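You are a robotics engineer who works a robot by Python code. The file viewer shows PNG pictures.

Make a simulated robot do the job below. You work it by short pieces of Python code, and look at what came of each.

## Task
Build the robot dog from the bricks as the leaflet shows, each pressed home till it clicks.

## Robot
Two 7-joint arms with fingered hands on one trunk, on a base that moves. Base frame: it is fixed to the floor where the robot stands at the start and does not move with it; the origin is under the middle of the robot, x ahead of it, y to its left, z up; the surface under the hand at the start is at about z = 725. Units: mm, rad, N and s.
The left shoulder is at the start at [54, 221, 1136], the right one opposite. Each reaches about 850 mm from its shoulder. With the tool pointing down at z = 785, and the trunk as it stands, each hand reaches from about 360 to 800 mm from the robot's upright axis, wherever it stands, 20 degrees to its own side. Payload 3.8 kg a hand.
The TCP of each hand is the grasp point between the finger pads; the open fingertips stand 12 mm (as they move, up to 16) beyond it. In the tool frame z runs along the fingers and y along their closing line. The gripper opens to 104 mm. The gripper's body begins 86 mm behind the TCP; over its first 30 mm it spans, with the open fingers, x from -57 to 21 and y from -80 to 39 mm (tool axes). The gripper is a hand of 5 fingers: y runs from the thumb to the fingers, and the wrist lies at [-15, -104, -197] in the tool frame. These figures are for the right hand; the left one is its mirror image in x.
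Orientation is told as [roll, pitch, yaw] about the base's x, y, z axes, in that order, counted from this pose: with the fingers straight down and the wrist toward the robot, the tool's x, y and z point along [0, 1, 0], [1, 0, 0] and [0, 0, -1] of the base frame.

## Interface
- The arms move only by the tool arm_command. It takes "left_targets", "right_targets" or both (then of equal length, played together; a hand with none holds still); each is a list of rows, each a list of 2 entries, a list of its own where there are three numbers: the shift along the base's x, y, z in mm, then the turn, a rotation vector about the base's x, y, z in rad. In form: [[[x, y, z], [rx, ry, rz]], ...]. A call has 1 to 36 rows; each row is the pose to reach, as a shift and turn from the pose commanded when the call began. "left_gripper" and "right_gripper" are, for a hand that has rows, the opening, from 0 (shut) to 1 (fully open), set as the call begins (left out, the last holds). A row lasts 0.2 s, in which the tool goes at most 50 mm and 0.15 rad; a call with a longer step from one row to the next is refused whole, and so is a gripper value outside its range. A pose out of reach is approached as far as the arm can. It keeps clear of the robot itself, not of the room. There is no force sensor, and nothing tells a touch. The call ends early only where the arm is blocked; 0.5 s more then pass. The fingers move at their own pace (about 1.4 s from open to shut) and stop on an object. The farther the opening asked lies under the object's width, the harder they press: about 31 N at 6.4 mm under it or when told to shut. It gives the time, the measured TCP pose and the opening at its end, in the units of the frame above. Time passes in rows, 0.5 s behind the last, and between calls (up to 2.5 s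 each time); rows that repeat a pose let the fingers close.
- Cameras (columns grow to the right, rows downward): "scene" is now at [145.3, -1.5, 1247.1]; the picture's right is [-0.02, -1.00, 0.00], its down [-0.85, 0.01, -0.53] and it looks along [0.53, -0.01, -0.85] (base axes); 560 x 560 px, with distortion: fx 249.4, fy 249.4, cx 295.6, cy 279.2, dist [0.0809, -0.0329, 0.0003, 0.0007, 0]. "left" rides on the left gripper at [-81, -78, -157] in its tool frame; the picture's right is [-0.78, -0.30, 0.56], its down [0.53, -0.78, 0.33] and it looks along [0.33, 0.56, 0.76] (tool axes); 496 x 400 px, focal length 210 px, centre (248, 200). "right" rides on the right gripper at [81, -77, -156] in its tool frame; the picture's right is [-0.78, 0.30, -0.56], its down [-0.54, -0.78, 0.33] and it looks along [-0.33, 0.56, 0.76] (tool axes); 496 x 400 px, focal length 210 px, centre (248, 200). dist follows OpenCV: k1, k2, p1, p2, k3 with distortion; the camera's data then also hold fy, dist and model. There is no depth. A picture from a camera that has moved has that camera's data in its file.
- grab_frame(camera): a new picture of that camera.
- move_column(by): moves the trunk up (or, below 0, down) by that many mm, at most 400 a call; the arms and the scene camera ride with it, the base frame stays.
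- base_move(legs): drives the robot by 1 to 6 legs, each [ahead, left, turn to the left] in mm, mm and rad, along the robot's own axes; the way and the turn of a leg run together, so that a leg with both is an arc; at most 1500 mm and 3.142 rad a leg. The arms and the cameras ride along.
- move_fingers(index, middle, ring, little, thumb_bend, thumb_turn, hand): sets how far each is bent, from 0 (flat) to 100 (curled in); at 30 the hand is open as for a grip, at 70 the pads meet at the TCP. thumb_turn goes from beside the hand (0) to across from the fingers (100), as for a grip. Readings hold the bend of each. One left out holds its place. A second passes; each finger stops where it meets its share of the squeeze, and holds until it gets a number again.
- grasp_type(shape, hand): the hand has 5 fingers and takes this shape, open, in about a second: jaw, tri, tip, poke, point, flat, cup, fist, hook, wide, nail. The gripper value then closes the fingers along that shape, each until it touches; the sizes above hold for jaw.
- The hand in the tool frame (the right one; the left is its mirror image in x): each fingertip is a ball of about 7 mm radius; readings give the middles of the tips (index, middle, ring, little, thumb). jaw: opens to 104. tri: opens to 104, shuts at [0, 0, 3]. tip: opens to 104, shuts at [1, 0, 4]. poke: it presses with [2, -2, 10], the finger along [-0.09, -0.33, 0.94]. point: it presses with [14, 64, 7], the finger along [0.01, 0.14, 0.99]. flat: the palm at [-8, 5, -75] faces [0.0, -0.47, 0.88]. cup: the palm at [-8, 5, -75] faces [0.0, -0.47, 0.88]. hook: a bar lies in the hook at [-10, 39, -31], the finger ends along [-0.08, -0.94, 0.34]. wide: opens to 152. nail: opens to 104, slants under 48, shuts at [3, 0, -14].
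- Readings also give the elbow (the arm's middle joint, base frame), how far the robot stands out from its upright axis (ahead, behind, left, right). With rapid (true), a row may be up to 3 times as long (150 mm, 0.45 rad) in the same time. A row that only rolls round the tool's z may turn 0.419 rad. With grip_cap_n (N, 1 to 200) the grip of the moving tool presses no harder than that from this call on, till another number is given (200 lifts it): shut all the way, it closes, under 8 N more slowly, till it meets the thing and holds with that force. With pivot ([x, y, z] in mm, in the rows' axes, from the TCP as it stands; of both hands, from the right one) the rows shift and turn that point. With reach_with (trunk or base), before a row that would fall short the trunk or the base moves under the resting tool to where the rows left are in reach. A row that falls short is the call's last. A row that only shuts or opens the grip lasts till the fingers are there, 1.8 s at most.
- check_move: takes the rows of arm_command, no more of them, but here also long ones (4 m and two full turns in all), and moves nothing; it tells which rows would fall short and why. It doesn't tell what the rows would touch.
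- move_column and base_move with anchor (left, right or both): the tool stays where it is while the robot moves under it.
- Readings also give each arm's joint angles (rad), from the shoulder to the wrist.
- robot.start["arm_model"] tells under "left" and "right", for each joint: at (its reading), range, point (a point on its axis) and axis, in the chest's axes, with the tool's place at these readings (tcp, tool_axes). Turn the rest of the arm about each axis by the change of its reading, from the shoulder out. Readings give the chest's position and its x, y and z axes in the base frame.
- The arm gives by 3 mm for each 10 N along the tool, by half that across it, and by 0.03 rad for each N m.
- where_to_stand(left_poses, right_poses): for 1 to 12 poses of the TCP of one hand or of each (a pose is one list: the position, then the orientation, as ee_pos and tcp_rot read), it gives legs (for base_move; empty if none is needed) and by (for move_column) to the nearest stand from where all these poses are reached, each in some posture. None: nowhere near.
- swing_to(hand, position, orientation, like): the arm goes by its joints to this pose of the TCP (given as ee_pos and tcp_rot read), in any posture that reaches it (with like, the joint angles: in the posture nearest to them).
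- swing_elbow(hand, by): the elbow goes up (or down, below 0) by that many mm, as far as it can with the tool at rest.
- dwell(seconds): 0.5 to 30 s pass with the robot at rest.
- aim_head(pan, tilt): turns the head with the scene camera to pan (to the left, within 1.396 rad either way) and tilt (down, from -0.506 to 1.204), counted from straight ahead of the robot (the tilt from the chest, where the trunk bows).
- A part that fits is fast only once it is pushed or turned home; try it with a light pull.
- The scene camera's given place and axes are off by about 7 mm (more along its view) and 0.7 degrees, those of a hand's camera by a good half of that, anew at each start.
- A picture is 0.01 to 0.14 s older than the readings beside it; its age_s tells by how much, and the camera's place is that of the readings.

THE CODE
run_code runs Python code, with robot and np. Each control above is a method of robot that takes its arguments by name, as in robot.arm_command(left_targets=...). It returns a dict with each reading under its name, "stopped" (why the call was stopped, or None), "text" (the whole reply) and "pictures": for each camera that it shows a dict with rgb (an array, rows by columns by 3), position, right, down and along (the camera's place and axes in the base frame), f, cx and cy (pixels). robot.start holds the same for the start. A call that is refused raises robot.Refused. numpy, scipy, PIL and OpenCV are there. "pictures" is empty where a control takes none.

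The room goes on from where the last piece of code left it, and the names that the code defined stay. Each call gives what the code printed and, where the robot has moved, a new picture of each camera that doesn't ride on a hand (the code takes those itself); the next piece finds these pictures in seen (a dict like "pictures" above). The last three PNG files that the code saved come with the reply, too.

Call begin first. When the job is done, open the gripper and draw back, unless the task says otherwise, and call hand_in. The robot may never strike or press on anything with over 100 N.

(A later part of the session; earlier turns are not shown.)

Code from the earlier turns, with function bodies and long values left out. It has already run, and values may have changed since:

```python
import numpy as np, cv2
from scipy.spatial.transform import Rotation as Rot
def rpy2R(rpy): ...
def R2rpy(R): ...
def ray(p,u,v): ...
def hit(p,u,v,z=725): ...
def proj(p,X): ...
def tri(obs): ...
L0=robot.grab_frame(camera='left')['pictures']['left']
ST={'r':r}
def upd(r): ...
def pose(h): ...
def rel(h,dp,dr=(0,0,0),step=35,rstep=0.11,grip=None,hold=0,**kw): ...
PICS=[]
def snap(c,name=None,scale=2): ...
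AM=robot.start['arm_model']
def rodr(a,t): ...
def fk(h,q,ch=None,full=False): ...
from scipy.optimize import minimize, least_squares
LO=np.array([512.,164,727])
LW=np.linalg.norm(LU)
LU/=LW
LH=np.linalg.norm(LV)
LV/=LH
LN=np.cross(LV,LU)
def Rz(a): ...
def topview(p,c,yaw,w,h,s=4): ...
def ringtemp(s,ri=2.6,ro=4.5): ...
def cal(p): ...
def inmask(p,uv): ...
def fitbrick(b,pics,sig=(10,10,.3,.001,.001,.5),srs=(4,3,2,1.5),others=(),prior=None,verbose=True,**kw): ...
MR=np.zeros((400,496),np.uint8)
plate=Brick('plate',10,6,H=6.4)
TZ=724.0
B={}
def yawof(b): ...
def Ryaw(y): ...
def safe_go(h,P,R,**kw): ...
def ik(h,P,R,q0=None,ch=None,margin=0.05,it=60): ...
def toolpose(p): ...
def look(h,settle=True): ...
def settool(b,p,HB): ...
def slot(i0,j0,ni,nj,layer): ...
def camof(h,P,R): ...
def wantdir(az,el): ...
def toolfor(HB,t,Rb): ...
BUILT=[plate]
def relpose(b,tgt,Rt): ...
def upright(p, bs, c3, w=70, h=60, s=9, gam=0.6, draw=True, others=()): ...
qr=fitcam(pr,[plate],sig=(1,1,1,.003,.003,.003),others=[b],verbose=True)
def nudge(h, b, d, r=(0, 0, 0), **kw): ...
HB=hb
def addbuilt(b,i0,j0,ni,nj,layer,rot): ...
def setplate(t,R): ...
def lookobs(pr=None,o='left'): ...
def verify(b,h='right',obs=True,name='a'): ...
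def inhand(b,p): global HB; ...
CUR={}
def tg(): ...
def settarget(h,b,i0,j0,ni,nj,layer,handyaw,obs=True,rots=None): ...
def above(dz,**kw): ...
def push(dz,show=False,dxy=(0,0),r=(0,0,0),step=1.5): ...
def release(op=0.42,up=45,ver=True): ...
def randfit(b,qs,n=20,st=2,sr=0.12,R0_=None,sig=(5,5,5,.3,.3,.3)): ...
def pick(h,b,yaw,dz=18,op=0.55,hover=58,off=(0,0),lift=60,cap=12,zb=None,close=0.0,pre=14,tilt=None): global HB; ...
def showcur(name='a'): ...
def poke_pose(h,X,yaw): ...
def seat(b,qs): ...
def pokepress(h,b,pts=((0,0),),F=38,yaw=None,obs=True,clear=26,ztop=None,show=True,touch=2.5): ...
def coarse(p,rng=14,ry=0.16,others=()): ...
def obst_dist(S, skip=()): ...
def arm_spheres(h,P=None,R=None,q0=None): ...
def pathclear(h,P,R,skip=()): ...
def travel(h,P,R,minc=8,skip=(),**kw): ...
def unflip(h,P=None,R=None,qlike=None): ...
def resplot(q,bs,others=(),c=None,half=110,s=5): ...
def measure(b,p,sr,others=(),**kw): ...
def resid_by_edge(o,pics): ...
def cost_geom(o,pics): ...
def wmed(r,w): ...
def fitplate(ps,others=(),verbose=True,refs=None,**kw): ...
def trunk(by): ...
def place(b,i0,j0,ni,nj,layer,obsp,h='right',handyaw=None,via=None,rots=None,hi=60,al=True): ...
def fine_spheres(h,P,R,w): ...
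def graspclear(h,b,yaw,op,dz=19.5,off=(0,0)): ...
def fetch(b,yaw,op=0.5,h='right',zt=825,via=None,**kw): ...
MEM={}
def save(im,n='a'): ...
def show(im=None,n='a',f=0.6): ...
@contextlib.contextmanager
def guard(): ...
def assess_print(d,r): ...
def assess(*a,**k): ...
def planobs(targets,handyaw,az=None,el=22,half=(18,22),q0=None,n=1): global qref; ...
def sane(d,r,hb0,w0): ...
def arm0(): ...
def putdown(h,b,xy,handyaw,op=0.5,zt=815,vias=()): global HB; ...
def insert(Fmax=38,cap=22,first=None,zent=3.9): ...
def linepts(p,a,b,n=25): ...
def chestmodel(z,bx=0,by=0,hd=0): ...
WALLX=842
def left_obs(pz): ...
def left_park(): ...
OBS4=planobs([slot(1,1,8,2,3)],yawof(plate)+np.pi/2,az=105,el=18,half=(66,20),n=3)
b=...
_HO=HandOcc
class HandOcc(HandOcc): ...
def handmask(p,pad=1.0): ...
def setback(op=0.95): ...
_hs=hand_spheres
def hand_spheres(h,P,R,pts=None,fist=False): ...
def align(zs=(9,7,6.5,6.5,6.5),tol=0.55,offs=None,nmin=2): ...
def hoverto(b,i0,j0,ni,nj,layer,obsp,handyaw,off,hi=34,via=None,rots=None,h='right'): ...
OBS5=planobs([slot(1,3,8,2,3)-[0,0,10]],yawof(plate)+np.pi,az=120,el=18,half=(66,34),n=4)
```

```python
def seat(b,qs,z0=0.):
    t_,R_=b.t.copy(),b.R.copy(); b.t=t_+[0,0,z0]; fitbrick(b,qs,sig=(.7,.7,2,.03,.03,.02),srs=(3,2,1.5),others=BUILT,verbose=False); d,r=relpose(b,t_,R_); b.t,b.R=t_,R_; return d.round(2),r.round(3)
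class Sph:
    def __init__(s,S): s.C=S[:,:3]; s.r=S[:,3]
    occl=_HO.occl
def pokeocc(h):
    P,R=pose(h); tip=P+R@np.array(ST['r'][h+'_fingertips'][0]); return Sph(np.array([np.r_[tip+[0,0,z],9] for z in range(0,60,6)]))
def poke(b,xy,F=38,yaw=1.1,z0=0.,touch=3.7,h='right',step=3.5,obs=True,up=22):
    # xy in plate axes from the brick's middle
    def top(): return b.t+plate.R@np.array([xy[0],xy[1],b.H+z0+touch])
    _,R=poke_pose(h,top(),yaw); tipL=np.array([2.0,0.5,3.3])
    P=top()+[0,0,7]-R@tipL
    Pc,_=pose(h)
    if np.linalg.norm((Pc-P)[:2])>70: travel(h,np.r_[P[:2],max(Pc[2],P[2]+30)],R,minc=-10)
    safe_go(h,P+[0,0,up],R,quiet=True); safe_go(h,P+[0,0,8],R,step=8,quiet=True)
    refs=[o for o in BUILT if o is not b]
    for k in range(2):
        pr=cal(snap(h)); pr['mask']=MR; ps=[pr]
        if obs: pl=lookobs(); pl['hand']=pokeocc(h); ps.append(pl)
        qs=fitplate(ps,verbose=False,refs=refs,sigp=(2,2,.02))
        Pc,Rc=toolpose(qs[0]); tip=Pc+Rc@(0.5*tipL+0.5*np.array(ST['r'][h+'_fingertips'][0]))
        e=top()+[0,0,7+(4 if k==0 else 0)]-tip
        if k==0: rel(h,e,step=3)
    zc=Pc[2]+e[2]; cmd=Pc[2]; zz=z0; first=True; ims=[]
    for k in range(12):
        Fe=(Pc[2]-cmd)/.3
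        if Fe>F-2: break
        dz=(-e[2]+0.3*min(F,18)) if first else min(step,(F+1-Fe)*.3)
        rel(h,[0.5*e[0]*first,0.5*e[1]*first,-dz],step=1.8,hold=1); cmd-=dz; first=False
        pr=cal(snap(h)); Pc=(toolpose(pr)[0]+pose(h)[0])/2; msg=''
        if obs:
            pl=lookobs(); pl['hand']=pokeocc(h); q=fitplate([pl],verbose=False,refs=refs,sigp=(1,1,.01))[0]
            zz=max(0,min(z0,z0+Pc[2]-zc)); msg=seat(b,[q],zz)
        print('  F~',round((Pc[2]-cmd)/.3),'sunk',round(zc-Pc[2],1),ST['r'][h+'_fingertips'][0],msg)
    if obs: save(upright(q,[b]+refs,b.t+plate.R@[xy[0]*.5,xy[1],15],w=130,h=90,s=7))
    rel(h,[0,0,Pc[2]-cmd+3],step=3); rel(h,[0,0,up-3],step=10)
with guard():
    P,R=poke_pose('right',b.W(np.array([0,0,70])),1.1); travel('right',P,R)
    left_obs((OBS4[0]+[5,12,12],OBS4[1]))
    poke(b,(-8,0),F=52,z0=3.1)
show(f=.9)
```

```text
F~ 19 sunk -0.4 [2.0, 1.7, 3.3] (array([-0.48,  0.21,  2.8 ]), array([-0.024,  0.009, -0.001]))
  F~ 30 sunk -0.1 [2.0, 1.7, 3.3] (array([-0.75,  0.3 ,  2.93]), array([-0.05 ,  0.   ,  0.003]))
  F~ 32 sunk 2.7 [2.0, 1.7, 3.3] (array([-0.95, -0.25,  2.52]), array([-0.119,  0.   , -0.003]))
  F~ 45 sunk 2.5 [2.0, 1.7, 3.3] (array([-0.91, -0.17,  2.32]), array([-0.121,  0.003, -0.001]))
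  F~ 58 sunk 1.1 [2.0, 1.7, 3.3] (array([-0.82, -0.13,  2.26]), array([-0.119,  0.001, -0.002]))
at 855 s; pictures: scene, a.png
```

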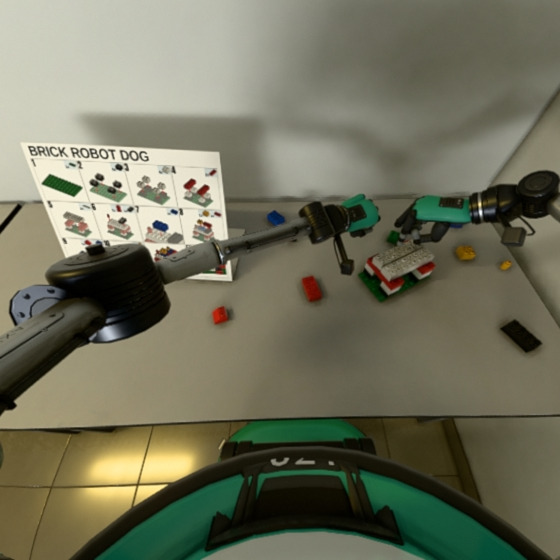

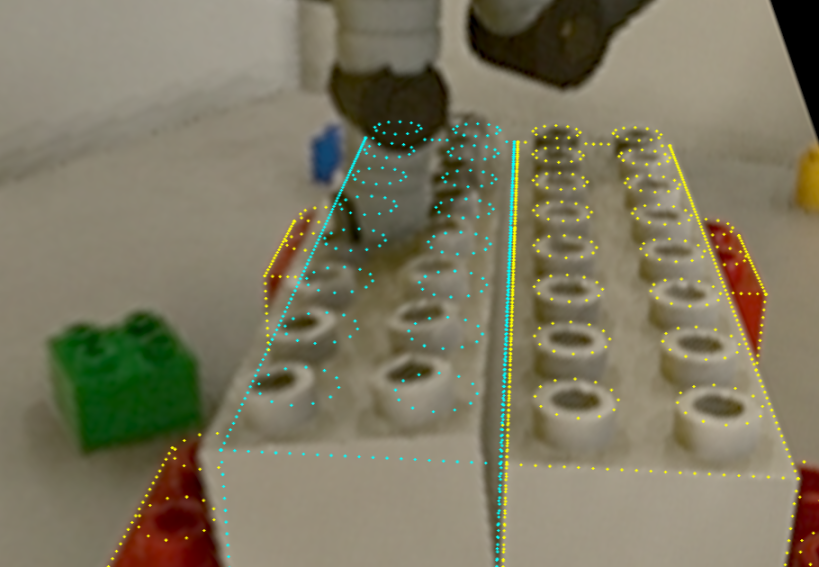

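```python
def state(b,z0=2,r0=(0,0,0),h='right',mk=MR):
    upd(robot.dwell(seconds=.5)); pr=cal(snap(h)); pr['mask']=mk; pl=lookobs(); pl['hand']=pokeocc(h)
    qs=fitplate([pr,pl],refs=[o for o in BUILT if o is not b],sigp=(3,3,.03))
    t_,R_=b.t.copy(),b.R.copy(); b.t=t_+[0,0,z0]; b.R=Rot.from_rotvec(plate.R@np.array(r0,float)).as_matrix()@R_
    fitbrick(b,qs,sig=(2,2,2,.1,.05,.03),srs=(4,3,2,1.5),others=BUILT,verbose=False); d,r=relpose(b,t_,R_); print(b.name,d.round(2),r.round(3),b.q)
    ims=[upright(q,[b]+[o for o in BUILT if o is not b],t_+[0,0,22],w=150,h=110,s=5) for q in qs]
    b.t,b.R=t_,R_; save(np.hstack(ims)); return qs
qs=state(b,2.3,(-.12,0,0))
Pc,Rc=toolpose(qs[0]); tip=Pc+Rc@np.array(ST['r']['right_fingertips'][0]); print('tip',plate.R.T@(tip-b.t),ST['r']['right_fingertips'][0])
show(f=1)
```

```text
plate [ 514.2 -262.   724.1] -1.1061 [(740, 0.46), (361, 0.22)]
white8a [2.36 1.   0.77] [-0.131 -0.022 -0.01 ] (193, np.float64(0.5707393882577764))
tip [-9.55859346 -3.02995658 52.65056802] [2.9, 0.7, 3.6]
at 856 s; pictures: scene, a.png
```

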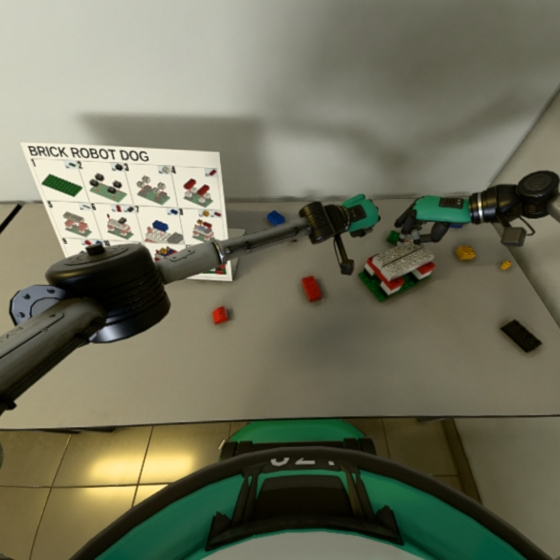

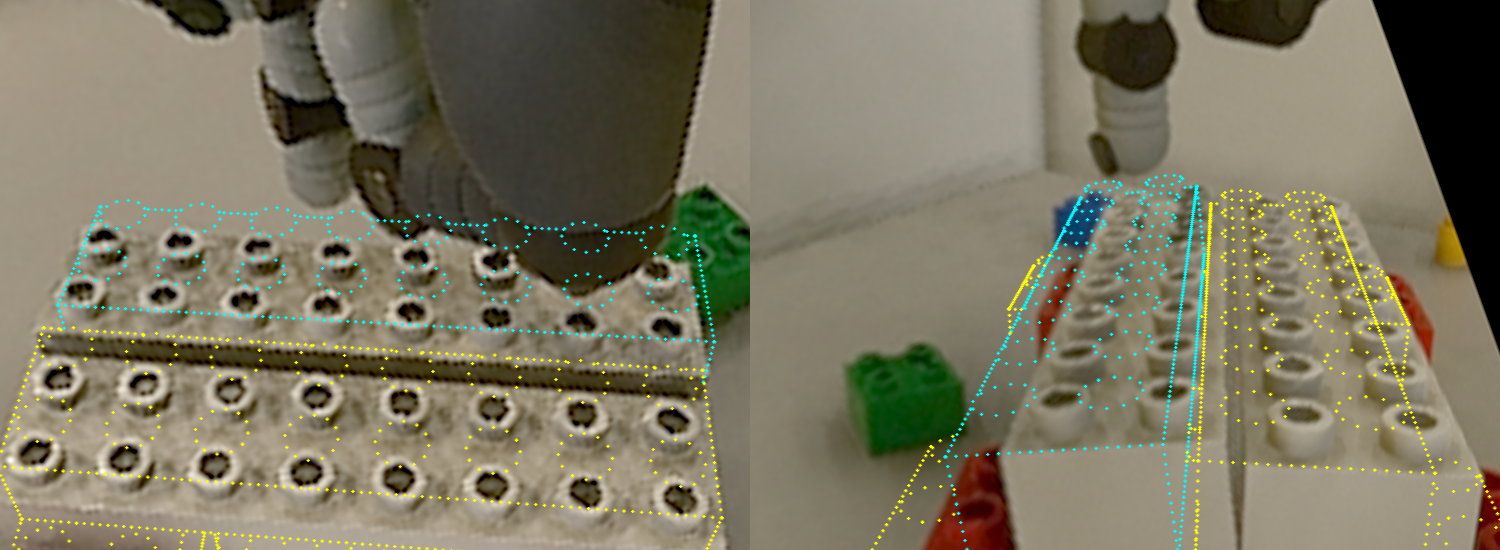

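```python
def coarse(p,rng=12,ry=0.12,refs=None,others=()):
    s=2; W,Hh=220,160; yw=yawof(plate); refs=refs or BUILT; lev={}
    for o in refs:
        X=o.W(o.studs()); ok=inmask(p,proj(p,X))
        for o2 in BUILT+list(others):
            if o2 is not o: ok&=~o2.occl(X+[0,0,.3],p['position'])
        for x in (X[ok]-plate.t)@plate.R: lev.setdefault(round(x[2],1),[]).append(x[:2])
    maps=[]
    for z,L in lev.items():
        im=topview(p,plate.t+[0,0,z],yw,W,Hh,s); g=np.log(np.maximum(im.max(-1),0)+10).astype(np.float32)
        maps.append((np.clip(cv2.filter2D(g,-1,ringtemp(s)),-.2,.4),np.array(L)))
    dx,dy=np.meshgrid(np.arange(-rng,rng+.1,1.),np.arange(-rng,rng+.1,1.)); dx=dx.ravel();dy=dy.ravel(); best=(-1e9,)
    for a in np.arange(-ry,ry+1e-6,0.01):
        sc=0
        for M,L in maps:
            L=L@Rz(a)[:2,:2].T; u=((L[None,:,0]+dx[:,None]+W/2)*s).round().astype(int); v=((Hh/2-L[None,:,1]-dy[:,None])*s).round().astype(int)
            sc=sc+M[np.clip(v,0,M.shape[0]-1),np.clip(u,0,M.shape[1]-1)].sum(1)
        k=sc.argmax()
        if sc[k]>best[0]: best=(sc[k],dx[k],dy[k],a)
    setplate(plate.t+plate.R@[best[1],best[2],0],Rz(best[3])@plate.R); return np.round(best,2),sum(len(L) for M,L in maps)
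pr=cal(snap('right')); pr['mask']=MR
print(coarse(pr,refs=[o for o in BUILT if o is not b]))
qs=state(b,2.3,(-.12,0,0))
Pc,Rc=toolpose(qs[0]); tip=Pc+Rc@np.array(ST['r']['right_fingertips'][0]); print('tip',plate.R.T@(tip-b.t),ST['r']['right_fingertips'][0])
for p0 in [p for p in PICS if p['cam']=='right'][-11:]:
    print(p0['st']['clock'],(plate.R.T@(np.array(p0['st']['right_ee_pos'])-plate.t)).round(1),p0['st']['right_tcp_rot'],p0['st']['right_fingertips'][0])
show(f=1)
```

```text
(array([13.2 ,  0.  , -7.  , -0.01]), 33)
plate [ 508.6 -265.8  724.1] -1.1059 [(907, 0.13), (622, 0.24)]
white8a [0.04 0.19 1.78] [-0.117 -0.     0.003] (322, np.float64(0.24867659217900706))
tip [-9.67789676  3.66648879 52.89700136] [2.9, 0.7, 3.6]
825.2 [ -0.9  17.7 128.8] [-0.005, -0.019, 2.034] [6.0, 78.1, -11.0]
846.5 [ -6.1  18.6 107.4] [0.085, -0.298, 1.084] [2.0, 1.7, 3.3]
847.1 [ -8.4  20.1 102.9] [0.085, -0.298, 1.084] [2.0, 1.7, 3.3]
848.6 [ -7.2  21.6 100.4] [0.081, -0.306, 1.083] [2.0, 1.7, 3.3]
849.4 [-8.8 21.  99.6] [0.08, -0.31, 1.084] [2.0, 1.7, 3.3]
850.5 [-7.6 23.3 97.1] [0.079, -0.311, 1.08] [2.0, 1.7, 3.3]
851.6 [-7.8 23.  97.1] [0.078, -0.316, 1.082] [2.0, 1.7, 3.3]
852.4 [-7.4 24.3 98.8] [0.077, -0.318, 1.082] [2.0, 1.7, 3.3]
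855.7 [ -8.4  19.4 120.1] [0.084, -0.3, 1.086] [2.9, 0.7, 3.6]
855.7 [ -8.4  19.4 120.1] [0.084, -0.3, 1.086] [2.9, 0.7, 3.6]
856.2 [ -8.5  19.3 119.9] [0.087, -0.302, 1.084] [2.9, 0.7, 3.6]
at 856 s; pictures: scene, a.png
```

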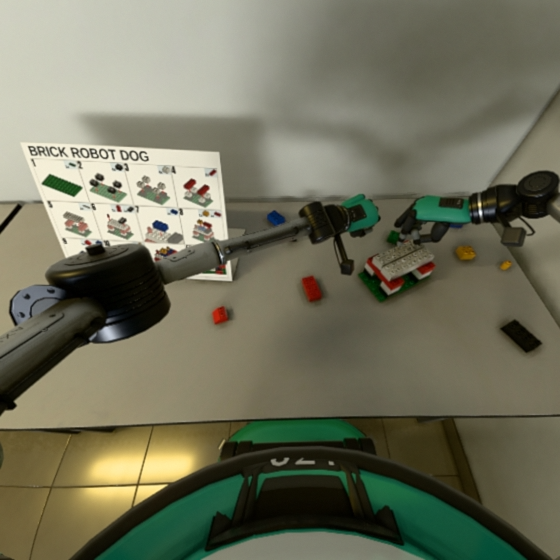

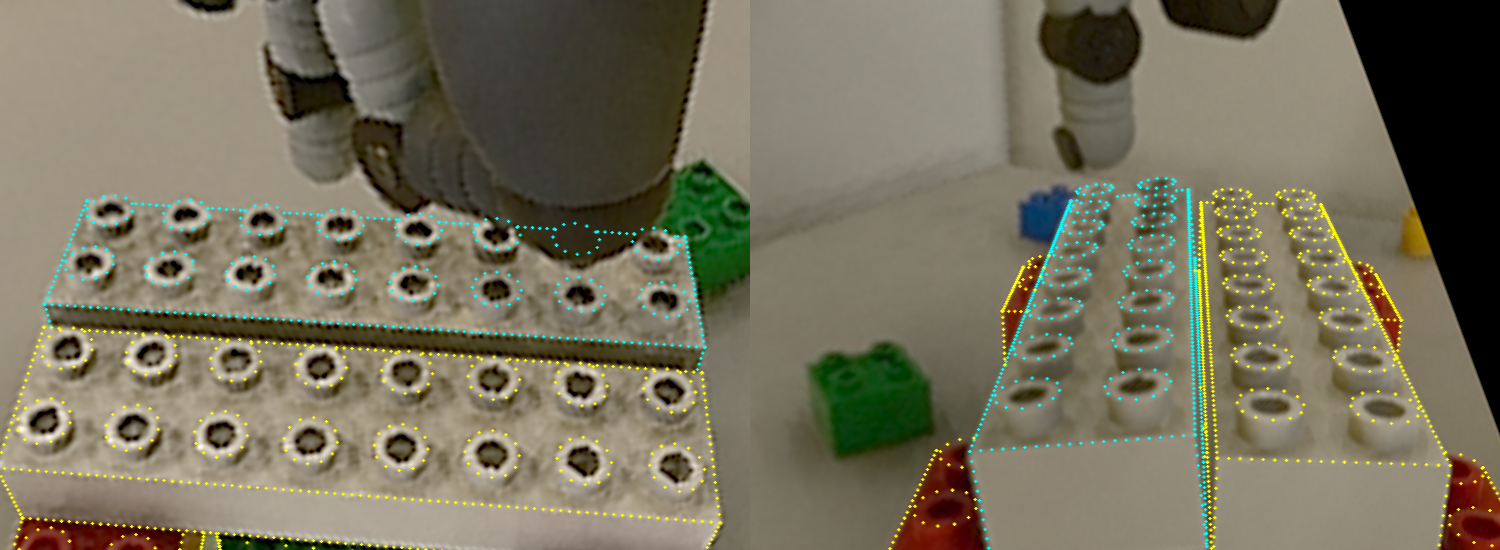

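```python
def poke(b,xy,F=38,yaw=1.1,z0=0.,touch=3.7,h='right',step=3.5,obs=True,up=22,comp=0.06,s0=None):
    def top(): return b.t+plate.R@np.array([xy[0],xy[1],b.H+z0+touch])
    _,R=poke_pose(h,top(),yaw); tipL=np.array([2.0,0.5,3.3]); fwd=np.array([np.cos(yaw-0.3),np.sin(yaw-0.3),0])
    P=top()+[0,0,7]-R@tipL
    Pc,_=pose(h)
    if np.linalg.norm((Pc-P)[:2])>70: travel(h,np.r_[P[:2],max(Pc[2],P[2]+30)],R,minc=-10)
    safe_go(h,P+[0,0,up],R,quiet=True)
    refs=[o for o in BUILT if o is not b]
    pr=cal(snap(h)); pr['mask']=MR; c=coarse(pr,rng=7,ry=.06,refs=refs if z0 else BUILT)
    safe_go(h,top()+[0,0,7+8]-R@tipL,R,step=8,quiet=True)
    for k in range(2):
        pr=cal(snap(h)); pr['mask']=MR; ps=[pr]
        if obs: pl=lookobs(); pl['hand']=pokeocc(h); ps.append(pl)
        qs=fitplate(ps,verbose=False,refs=refs,sigp=(2,2,.02))
        if qs[0]['q'][1]>0.3: raise RuntimeError('lost plate')
        Pc,Rc=toolpose(qs[0]); tip=Pc+Rc@(0.5*tipL+0.5*np.array(ST['r'][h+'_fingertips'][0]))
        e=top()+[0,0,7+(3 if k==0 else 0)]-tip
        if k==0: rel(h,e,step=3)
    zc=Pc[2]+e[2]; cmd=Pc[2]; first=True; lat=np.zeros(3); P0=Pc.copy(); pl0=plate.t.copy()
    for k in range(12):
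        Fe=(Pc[2]-cmd)/.3
        if Fe>F-3: break
        dz=(-e[2]+0.3*min(F,15)) if first else min(step,(F+1-Fe)*.3)
        Fn=min(F,15) if first else Fe+dz/.3
        dl=-comp*Fn*fwd-lat; lat=lat+dl
        if first: rel(h,[0.6*e[0],0.6*e[1],e[2]],step=2); rel(h,dl+[0,0,-dz-e[2]],step=1.5,hold=1)
        else: rel(h,dl+[0,0,-dz],step=1.8,hold=1)
        cmd-=dz; first=False
        pr=cal(snap(h)); Pc=(toolpose(pr)[0]+pose(h)[0])/2; msg=''
        if obs:
            pl=lookobs(); pl['hand']=pokeocc(h); q=fitplate([pl],verbose=False,refs=refs,sigp=(1,1,.01))[0]
            msg=seat(b,[q],max(0,min(z0,z0+Pc[2]-zc)) if s0 is None else s0)
        print('  F~',round((Pc[2]-cmd)/.3),'sunk',round(zc-Pc[2],1),'side',(plate.R.T@(Pc-P0))[:2].round(1),'plate',(plate.R.T@(plate.t-pl0))[:2].round(1),msg)
    if obs: save(upright(q,[b]+refs,b.t+plate.R@[xy[0]*.5,xy[1],15],w=130,h=90,s=7))
    rel(h,-lat+[0,0,Pc[2]-cmd],step=3); rel(h,[0,0,4],step=2); rel(h,[0,0,up-4],step=10)
    pr=cal(snap(h)); pr['mask']=MR; print('  after',coarse(pr,rng=8,ry=.08,refs=refs))
with guard():
    poke(b,(-8,-8),F=42,z0=2.7,touch=4.5,s0=1)
    MEM['p']=MEM['last']; qs=state(b,0.3)
show(MEM['p'],'b',.7); show(f=.8)
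```

```text
F~ 12 sunk 1.0 side [-1.5 -0.4] plate [ 0.7 -0.1] (array([-0.56,  0.55,  1.44]), array([-0.114,  0.011,  0.008]))
  F~ 24 sunk 0.9 side [-1.1 -0.6] plate [0.4 0.9] (array([-0.48,  0.57,  1.37]), array([-0.114,  0.011,  0.009]))
  F~ 28 sunk 3.0 side [-1.5 -2.3] plate [0.5 1. ] (array([-0.51,  0.5 , -0.08]), array([0.011, 0.009, 0.004]))
  F~ 41 sunk 2.8 side [-2.1 -1.2] plate [0.6 1.1] (array([-0.52,  0.12,  0.86]), array([ 0.009, -0.004, -0.001]))
  after (array([12.8 , -1.  , -2.  , -0.01]), 32)
plate [ 508.2 -265.3  724.1] -1.1055 [(912, 0.13), (604, 0.24)]
white8a [0.08 0.14 0.16] [ 0.018 -0.002 -0.003] (258, np.float64(0.3776781256846883))
at 867 s; pictures: scene, b.png, a.png
```

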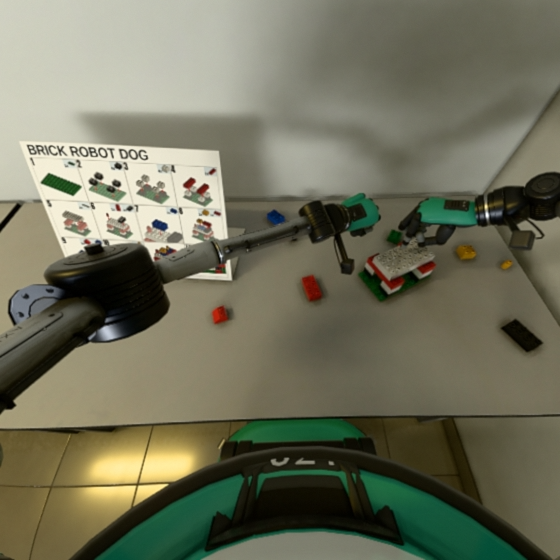

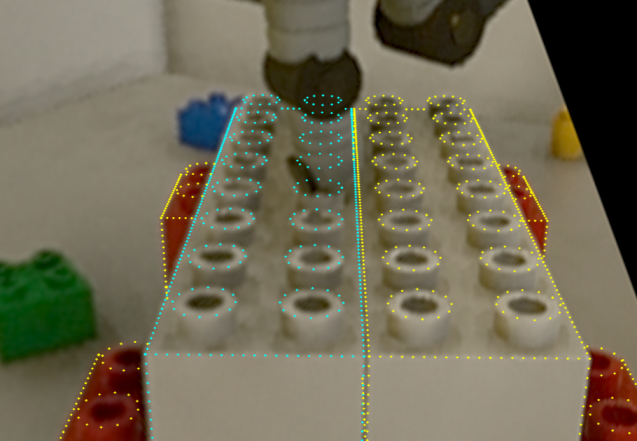

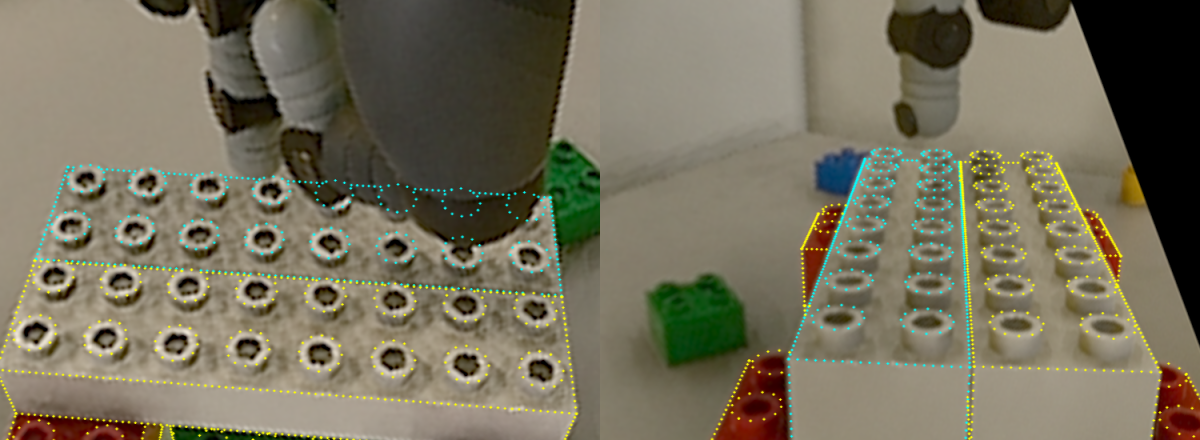

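```python
with guard():
    poke(b,(40,8),F=38,touch=4.5,comp=0.05)
    poke(b,(-40,8),F=38,touch=4.5,comp=0.05)
    P,R=pose('right'); travel('right',P+plate.R@[110,0,0]+[0,0,10],R,minc=-10)
    qs=state(b,0.0); print(seat(B['white8b'],qs))
show(f=.9)
```

```text
right at [548.7, -292.4, 826.8] [0.086, -0.297, 1.084] err [-1.   0.3  2.9] [-0.002 -0.001  0.003] w 0.0
  F~ 11 sunk 1.3 side [-1.  -0.3] plate [ 0.4 -0.2] (array([-0.54,  0.29,  0.06]), array([0.009, 0.008, 0.001]))
  F~ 18 sunk 2.6 side [-0.6 -1.1] plate [ 0.8 -0.9] (array([-0.51,  0.37, -0.25]), array([-0.003,  0.012,  0.004]))
  F~ 28 sunk 3.2 side [-0.5 -1. ] plate [ 1.  -1.3] (array([-0.53,  0.22,  0.05]), array([-0.003,  0.007,  0.001]))
  F~ 41 sunk 2.5 side [0.7 0.4] plate [ 0.1 -0.8] (array([-0.55,  0.33, -0.06]), array([-0.002,  0.009,  0.003]))
  after (array([15.35,  0.  ,  0.  , -0.  ]), 39)
  F~ 7 sunk 2.3 side [-0.8 -1.8] plate [ 0.5 -0.2] (array([-0.56, -0.19, -0.22]), array([-0.006,  0.011, -0.005]))
  F~ 19 sunk 2.4 side [ 0.3 -0.2] plate [0.4 0.9] (array([-0.47, -0.19, -0.69]), array([-0.006,  0.016, -0.005]))
  F~ 28 sunk 3.1 side [ 0.2 -1.4] plate [0.5 1.4] (array([-0.59,  0.32, -0.67]), array([-0.   ,  0.016,  0.002]))
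  F~ 41 sunk 2.4 side [-1.  -0.9] plate [0.1 1.1] (array([-0.51, -0.26,  0.65]), array([-0.005, -0.004, -0.006]))
  after (array([12.8 , -1.  , -3.  , -0.02]), 32)
plate [ 508.8 -265.2  724.1] -1.1018 [(1191, 0.11), (620, 0.24)]
white8a [0.02 0.16 0.06] [ 0.001 -0.001 -0.001] (342, np.float64(0.26131943277745995))
(array([ 0.05, -0.08,  0.17]), array([ 0.   , -0.001, -0.001]))
at 889 s; pictures: scene, a.png
```

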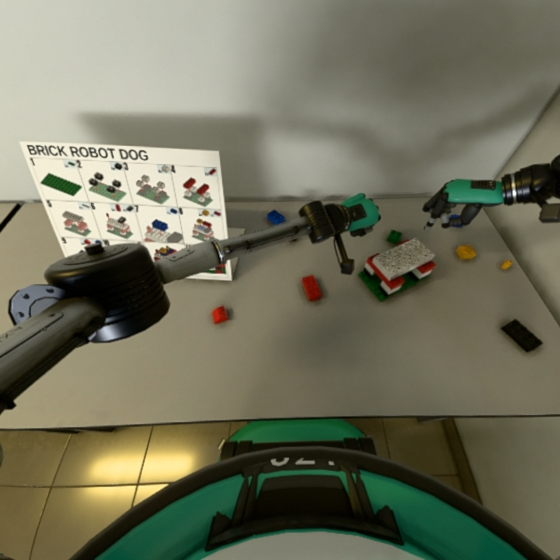

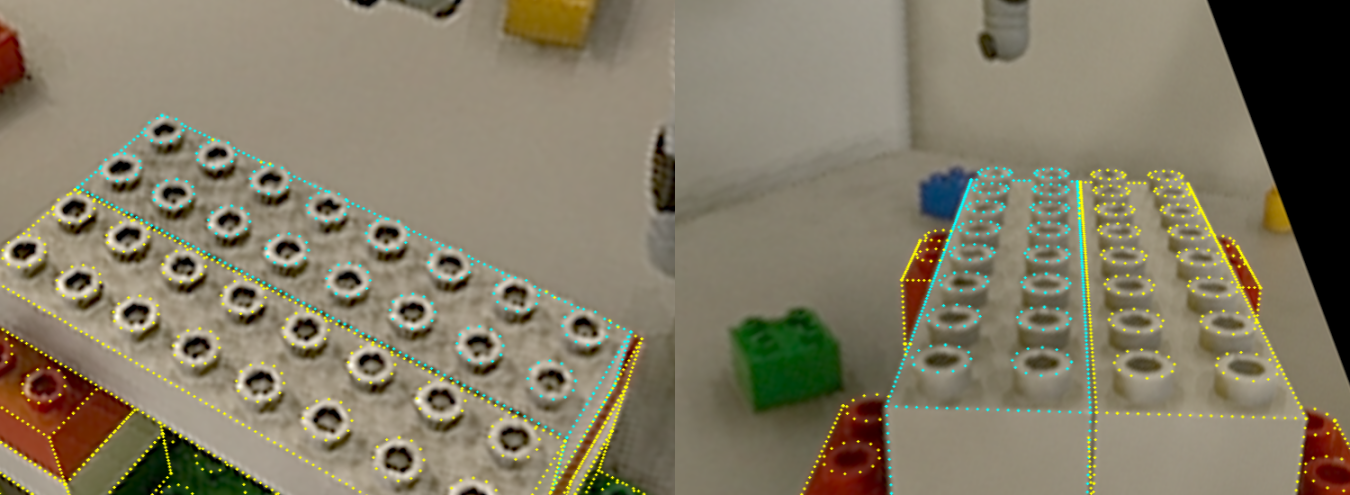

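```python
with guard():
    P,R=pose('right'); travel('right',[520,-380,890],Ryaw(0.5))
    upd(robot.grasp_type(shape='tri',hand='right'))
    travel('right',[450,-420,870],Ryaw(-0.3),grip=0.5)
    print(ST['r']['right_joint angles'],ST['r']['stands out'])
    b=B['black4']; fetch(b,-1.095,op=0.5,zt=850)
    print(ST['r']['right_joint angles'],ST['r']['stands out'])
    OBS6=planobs([slot(7,1,2,4,4)],yawof(plate),half=(18,34),el=16,n=3)
```

```text
[0.826, 1.649, -1.068, 2.073, 0.841, -0.827, 1.093] [636.0, 316.0, 298.0, 579.0]
grasp clearance [(88, 'rightwall'), (140, 'red6a'), (140, 'white8b')]
hover fit [ 336.5 -495.   724. ] 0.468 (133, np.float64(0.05527928622474404))
before ('t', [-0.09, -0.23, 19.64], 'rpy', [0.004, 0.003, 1.576])
closed 27.2 [[8.8, 19.4, 3.5], [-8.9, 18.8, 4.2], [-0.5, -22.1, 3.3]]
held ('t', [-0.54, -0.39, 19.59], 'rpy', [0.009, 0.016, 1.567]) (103, np.float64(0.06471360331384277)) 27.2
[0.782, 1.751, -1.335, 2.155, 0.562, -1.112, 2.012] [636.0, 316.0, 298.0, 578.0]
{'P': [605.0, -218.0, 781.0], 'rpy': [-0.34, -0.42, -0.51], 'dist': 181.0, 'az': 115.0, 'el': 30.0, 'cl': 29.0, 'tb': 45.0, 'sd': 9.0, 'uv': [380.0, 153.0], 'q': [1.04, -0.13, -1.33, 0.71, 0.67, -0.19, 0.6]}
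at 906 s; pictures: scene, a.png
```

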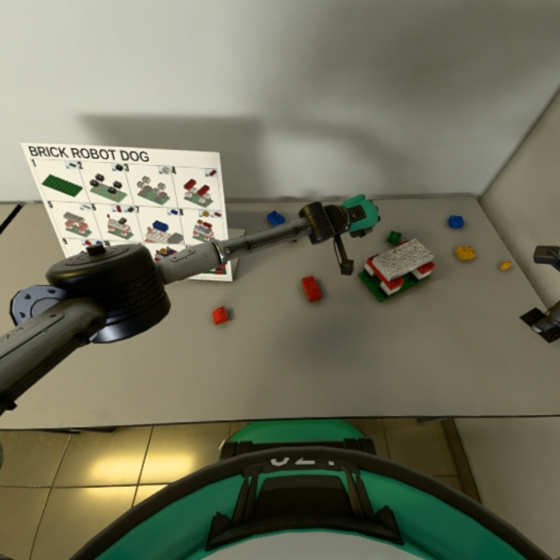

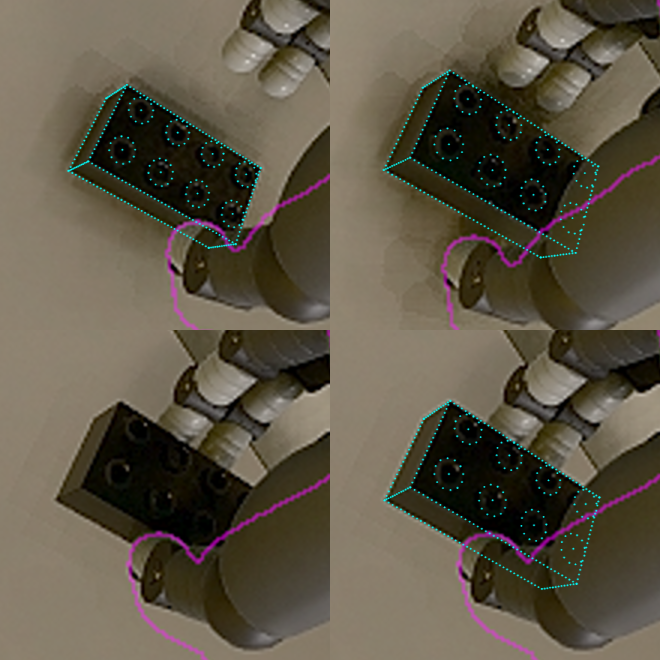

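```python
OBSC=pose('left')
with guard():
    place(b,7,1,2,4,4,OBSC,handyaw=yawof(plate))
    insert(Fmax=50); qs=release(up=40)
```

```text
seat tool pose [ 530.8 -308.1  826.9] [ 0.016 -0.009 -1.098]
coarse (array([19.36, -3.  ,  0.  , -0.  ]), 51)
plate [ 507.5 -263.6  724.1] -1.0997 [(1075, 0.09)]
held ('t', [-0.47, -0.44, 19.57], 'rpy', [0.01, 0.011, 1.588]) (105, np.float64(0.06942702744502613)) 27.6
off [-2.59  0.59 16.63] rot [0.011 0.002 0.   ] q 0.23 0.09 hand [ 0.  -1.  18.5] w 27.6
off [-0.08  1.01  8.35] rot [ 0.01  -0.001  0.   ] q 0.17 0.1 hand [ 0.1 -1.  18.8] w 26.8
off [-0.38  0.13  7.49] rot [ 0.001  0.002 -0.001] q 0.16 0.11 hand [ 0.  -1.  18.7] w 26.8
off [0.12 0.04 3.74] rot [0.001 0.002 0.003] q 0.13 0.1 hand [ 0.  -1.  18.6] w 26.8
   force ~ 3.0 N
off [0.1  0.05 3.43] rot [ 0.001 -0.001  0.002] q 0.12 0.1 hand [-0.2 -1.1 18.2] w 27.1
   force ~ 8.9 N
off [0.13 0.04 3.19] rot [-0.002  0.002  0.003] q 0.12 0.09 hand [-0.5 -0.8 18. ] w 23.9
   force ~ 17.5 N
off [0.13 0.03 3.1 ] rot [-0.003  0.005  0.002] q 0.13 0.08 hand [-0.7 -0.9 17.7] w 24.1
   force ~ 26.4 N
off [0.11 0.04 2.98] rot [-0.007  0.003  0.003] q 0.13 0.09 hand [-0.8 -1.1 17.3] w 24.2
   force ~ 34.5 N
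off [ 0.11 -0.12  1.79] rot [-0.048 -0.    -0.002] q 0.14 0.11 hand [-1.3 -1.1 16.9] w 25.1
   force ~ 39.4 N
off [ 0.06 -0.12  0.08] rot [-0.005 -0.001 -0.003] q 0.15 0.1 hand [-1.  -1.3 16.8] w 24.8
   force ~ 43.2 N
off [ 0.06 -0.01  0.04] rot [-0.004  0.002 -0.001] q 0.13 0.1 hand [-1.  -1.1 16.8] w 25.1
   force ~ 50.8 N
plate [ 509.5 -263.7  724.1] -1.1007 [(994, 0.1), (754, 0.26)]
black4 seat off [ 0.01 -0.06  0.02] [-0.001  0.002 -0.001] (205, np.float64(0.12663440259797049))
at 929 s; pictures: scene, a.png
```

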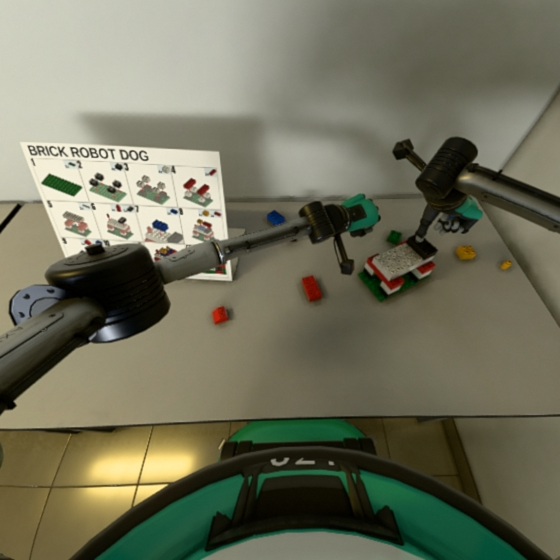

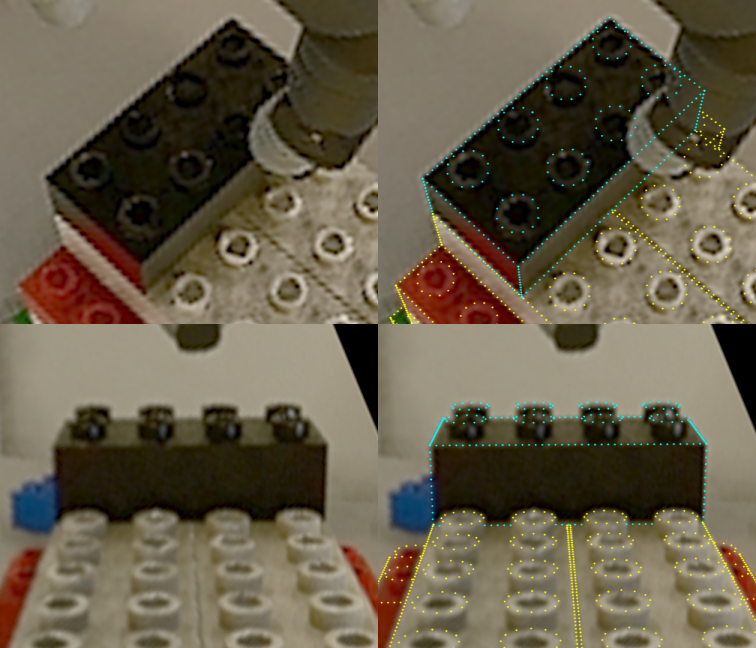

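```python
def chestmodel(z,bx=0,by=0,hd=0):
    zs=[900,976.5,1053.6,1123.6,1192.3,1400]
    x=np.interp(z,zs,[116,83.6,52,24.4,1.8,-30]); pt=np.interp(z,zs,[.5,.389,.271,.175,.099,0])
    C=Rz(hd)@rodr(np.array([0,1.,0]),pt); return np.array([bx-3.6,by,0])+Rz(hd)@[x,0,z],C
def leafclear(S):
    d=S[:,:3]-LO;a=d@LU;bb=d@LV;n=d@LN
    return np.sqrt(np.maximum(0,np.maximum(-a,a-LW))**2+np.maximum(0,np.maximum(bb-LH,-bb))**2+np.maximum(0,abs(n+4)-4)**2)-S[:,3]
rgr=np.array(AM['right']['range'])
def gcost(x,h,by,hd,Tg,ret=False):
    q=x[:7]; ch=chestmodel(x[7]*1000,0,by,hd); P,R,pts,_=fk(h,q,ch,True)
    arm=np.array([np.r_[pts[5]+(pts[4]-pts[5])*u,42] for u in(.25,.5,.75,1)]+[np.r_[pts[3],72],np.r_[(pts[3]+pts[2])/2,60]])
    Fs=fine_spheres(h,P,R,32); S=np.vstack([Fs,arm])
    lf=leafclear(S); wall=WALLX-S[:,0]-S[:,3]; tb=np.where(S[:,0]+S[:,3]>170,S[:,2]-S[:,3]-TZ,100); tbm=np.r_[[2]*12,[12]*2,[35]*(len(S)-14)]
    bx=np.linalg.norm(np.maximum(abs(S[:,:3]-[640,3,755])-[16,24,32],0),axis=1)-S[:,3]
    tip=P+R@[0,0,3.5]
    pen=((tip-Tg)**2).sum()*.05+sum((np.maximum(0,m-v)**2).sum()*.02 for m,v in((25,lf),(12,wall),(tbm,tb),(20,bx)))
    if ret: return dict(err=round(np.linalg.norm(tip-Tg),1),rpy=R2rpy(R).round(2).tolist(),tiltx=round(R[2,0],2),tilty=round(R[2,1],2),lf=round(lf.min()),wall=round(wall.min()),z=round(x[7]*1000),q=q.round(2).tolist(),el=pts[3].round().tolist())
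    return pen+20*R[2,1]**2+8*R[2,0]**2+(x[7]-1.05)**2*20
Tg=np.r_[B['rround'].t[:2],TZ+13]
SOL={}
for by,hd in((150,0),(250,0),(330,0),(150,.3),(250,.3)):
    best=None
    for k in range(3):
        x0=np.r_[np.array([1.4,.3,-1.2,.7,1,-.9,0])+np.random.randn(7)*.25*(k>0),1.0]
        o=minimize(gcost,x0,args=('right',by,hd,Tg),method='SLSQP',bounds=[(a_+.2,b_-.2) for a_,b_ in rgr]+[(.965,1.15)],options={'maxiter':150})
        if best is None or o.fun<best.fun: best=o
    SOL[by,hd]=best.x; print(by,hd,round(best.fun,2),gcost(best.x,'right',by,hd,Tg,True))
```

```text
150 0 2.02 {'err': np.float64(1.4), 'rpy': [0.42, -0.0, 0.25], 'tiltx': np.float64(0.41), 'tilty': np.float64(0.0), 'lf': 23, 'wall': 8, 'z': 991, 'q': [1.71, -0.13, -1.02, 0.41, 1.2, -0.86, 0.28], 'el': [394.0, -8.0, 928.0]}
250 0 2.0 {'err': np.float64(1.4), 'rpy': [0.42, -0.0, 0.25], 'tiltx': np.float64(0.41), 'tilty': np.float64(0.0), 'lf': 23, 'wall': 8, 'z': 1003, 'q': [1.73, 0.22, -1.4, 0.71, 1.61, -0.79, 0.27], 'el': [394.0, -7.0, 939.0]}
330 0 2.09 {'err': np.float64(1.4), 'rpy': [0.43, -0.0, 0.24], 'tiltx': np.float64(0.42), 'tilty': np.float64(0.0), 'lf': 23, 'wall': 8, 'z': 977, 'q': [1.76, 0.46, -1.33, 0.92, 1.61, -0.86, 0.24], 'el': [387.0, 5.0, 915.0]}
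150 0.3 1.95 {'err': np.float64(1.5), 'rpy': [0.41, 0.0, 0.26], 'tiltx': np.float64(0.4), 'tilty': np.float64(-0.0), 'lf': 23, 'wall': 8, 'z': 1050, 'q': [1.29, 0.37, -0.75, 0.91, 0.94, -0.92, 0.43], 'el': [412.0, -42.0, 909.0]}
250 0.3 1.95 {'err': np.float64(1.5), 'rpy': [0.41, 0.0, 0.26], 'tiltx': np.float64(0.4), 'tilty': np.float64(-0.0), 'lf': 23, 'wall': 8, 'z': 1050, 'q': [1.2, 0.6, -0.71, 1.06, 1.11, -0.94, 0.32], 'el': [398.0, -14.0, 905.0]}
at 929 s; pictures: none, as the robot has not moved
```

```python
with guard():
    travel('right',pose('right')[0]+[0,0,40],pose('right')[1],minc=-5)
    left_park(); travel('left',[420,450,1080],Ryaw(-0.1))
    travel('right',[490,-250,910],Ryaw(0.0))
    upd(robot.grasp_type(shape='tip',hand='right'))
    r=upd(robot.base_move(legs=[[0,220,0]])); print(r['robot x, y, heading'],r['right_ee_pos'],r['left_ee_pos'],r['right_elbow'])
    travel('right',[640,0,900],rpy2R([0.2,0,0.25]),grip=0.32)
    for k in range(2):
        r=upd(robot.move_column(by=-80,anchor='right'))
        print(r['chest position'],'R',r['right_ee_pos'],r['right_elbow'],'L',r['left_ee_pos'],r['left_elbow'],obst_dist(arm_spheres('right')[0])[:2])
    print(r['right_fingertips'],r['right_width'])
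    p=look('right'); save(cv2.resize(p['rgb'],None,fx=2.4,fy=2.4,interpolation=cv2.INTER_CUBIC)*1.2)
show(f=.8)
```

```text
[-0.1, 223.0, -0.002] [488.5, -25.9, 909.9] [421.1, 674.6, 1078.1] [145.5, -269.2, 1115.3]
[31.9, 221.0, 1095.0] R [640.3, -3.5, 899.7] [259.5, -213.1, 1020.2] L [421.0, 670.1, 1000.4] [-11.5, 710.3, 1176.5] [(np.float64(92.99687481979574), 'box'), (np.float64(133.3245112913993), 'backwall')]
[69.2, 221.1, 1004.7] R [640.4, -3.9, 900.5] [288.2, -223.7, 949.5] L [420.6, 667.8, 921.4] [-9.8, 695.3, 1086.2] [(np.float64(93.80214531692062), 'box'), (np.float64(133.22451129139927), 'backwall')]
[[0.0, 24.2, 3.9], [-9.1, -3.6, -47.2], [-25.2, -6.8, -55.3], [-36.6, -7.7, -62.2], [0.3, -24.3, 3.0]] 29.7
at 948 s; pictures: scene, a.png
```

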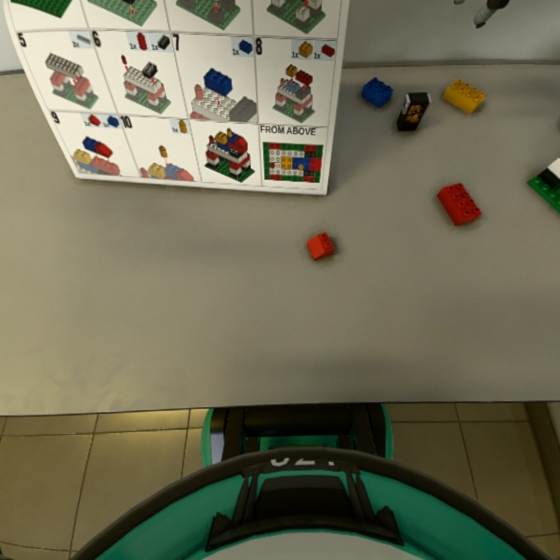

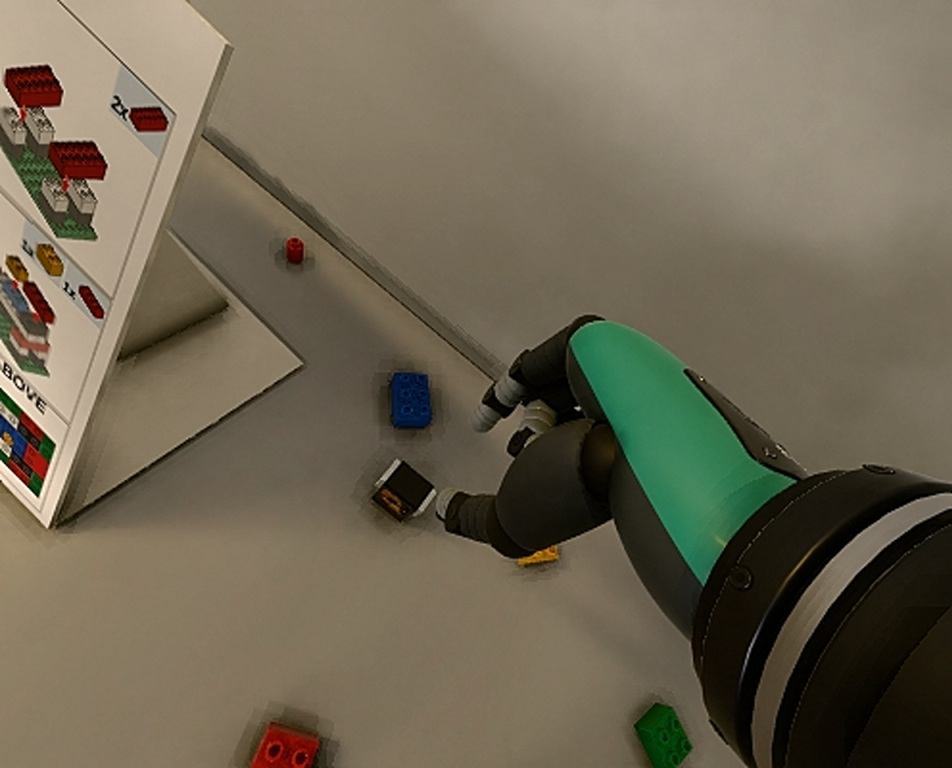

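```python
for n in('blue3','rround','green2'):
    o=B[n]; t0=o.t.copy(); fitbrick(o,[p],sig=(8,8,.2,.001,.001,.1 if o.kind!='round' else .001),srs=(6,4,3,2,1.5),verbose=False); print(n,(o.t-t0).round(1),o.t.round(1),o.q)
f=1.92
A=hit(p,228/f,305/f,728); A2=hit(p,122/f,358/f,728); print('brace foot',A,A2,'base corner',hit(p,303/f,365/f,728),hit(p,52/f,526/f,727))
d=ray(p,166/f,229/f)[0]; X=p['position']+d*((A-p['position'])@LU)/(d@LU); print('brace edge',X)
print('top corner',tri([(p,231/f,46/f),(cal({**L0,'cam':'left'}),233,118)]))
travel('right',[720,40,880],rpy2R([0.3,0,0.5]))
p2=look('right'); save(cv2.resize(p2['rgb'][:300,:330],None,fx=3,fy=3,interpolation=cv2.INTER_CUBIC)*1.3); show(f=1)
```

```text
blue3 [0.2 1.1 0. ] [730.5  52.2 723.9] (125, np.float64(0.2599779246464277))
rround [0.7 1.5 0. ] [776.8 240.3 723.6] (31, np.float64(0.09006653703199627))
green2 [-1.2 -0.5  0. ] [ 638.1 -296.5  723.4] (72, np.float64(0.1424253431184342))
brace foot [689.52964299 229.6034566  728.        ] [602.05829088 237.02046847 728.        ] base corner [690.95051    144.43276742 728.        ] [502.47168446 164.76685264 727.        ]
brace edge [660.04466878 232.38505794 833.51774157]
top corner (array([654.48351357, 152.19241796, 986.2738701 ]), [array([-0.4,  1.4]), array([-0.5, -0.5])])
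at 950 s; pictures: scene, a.png
```

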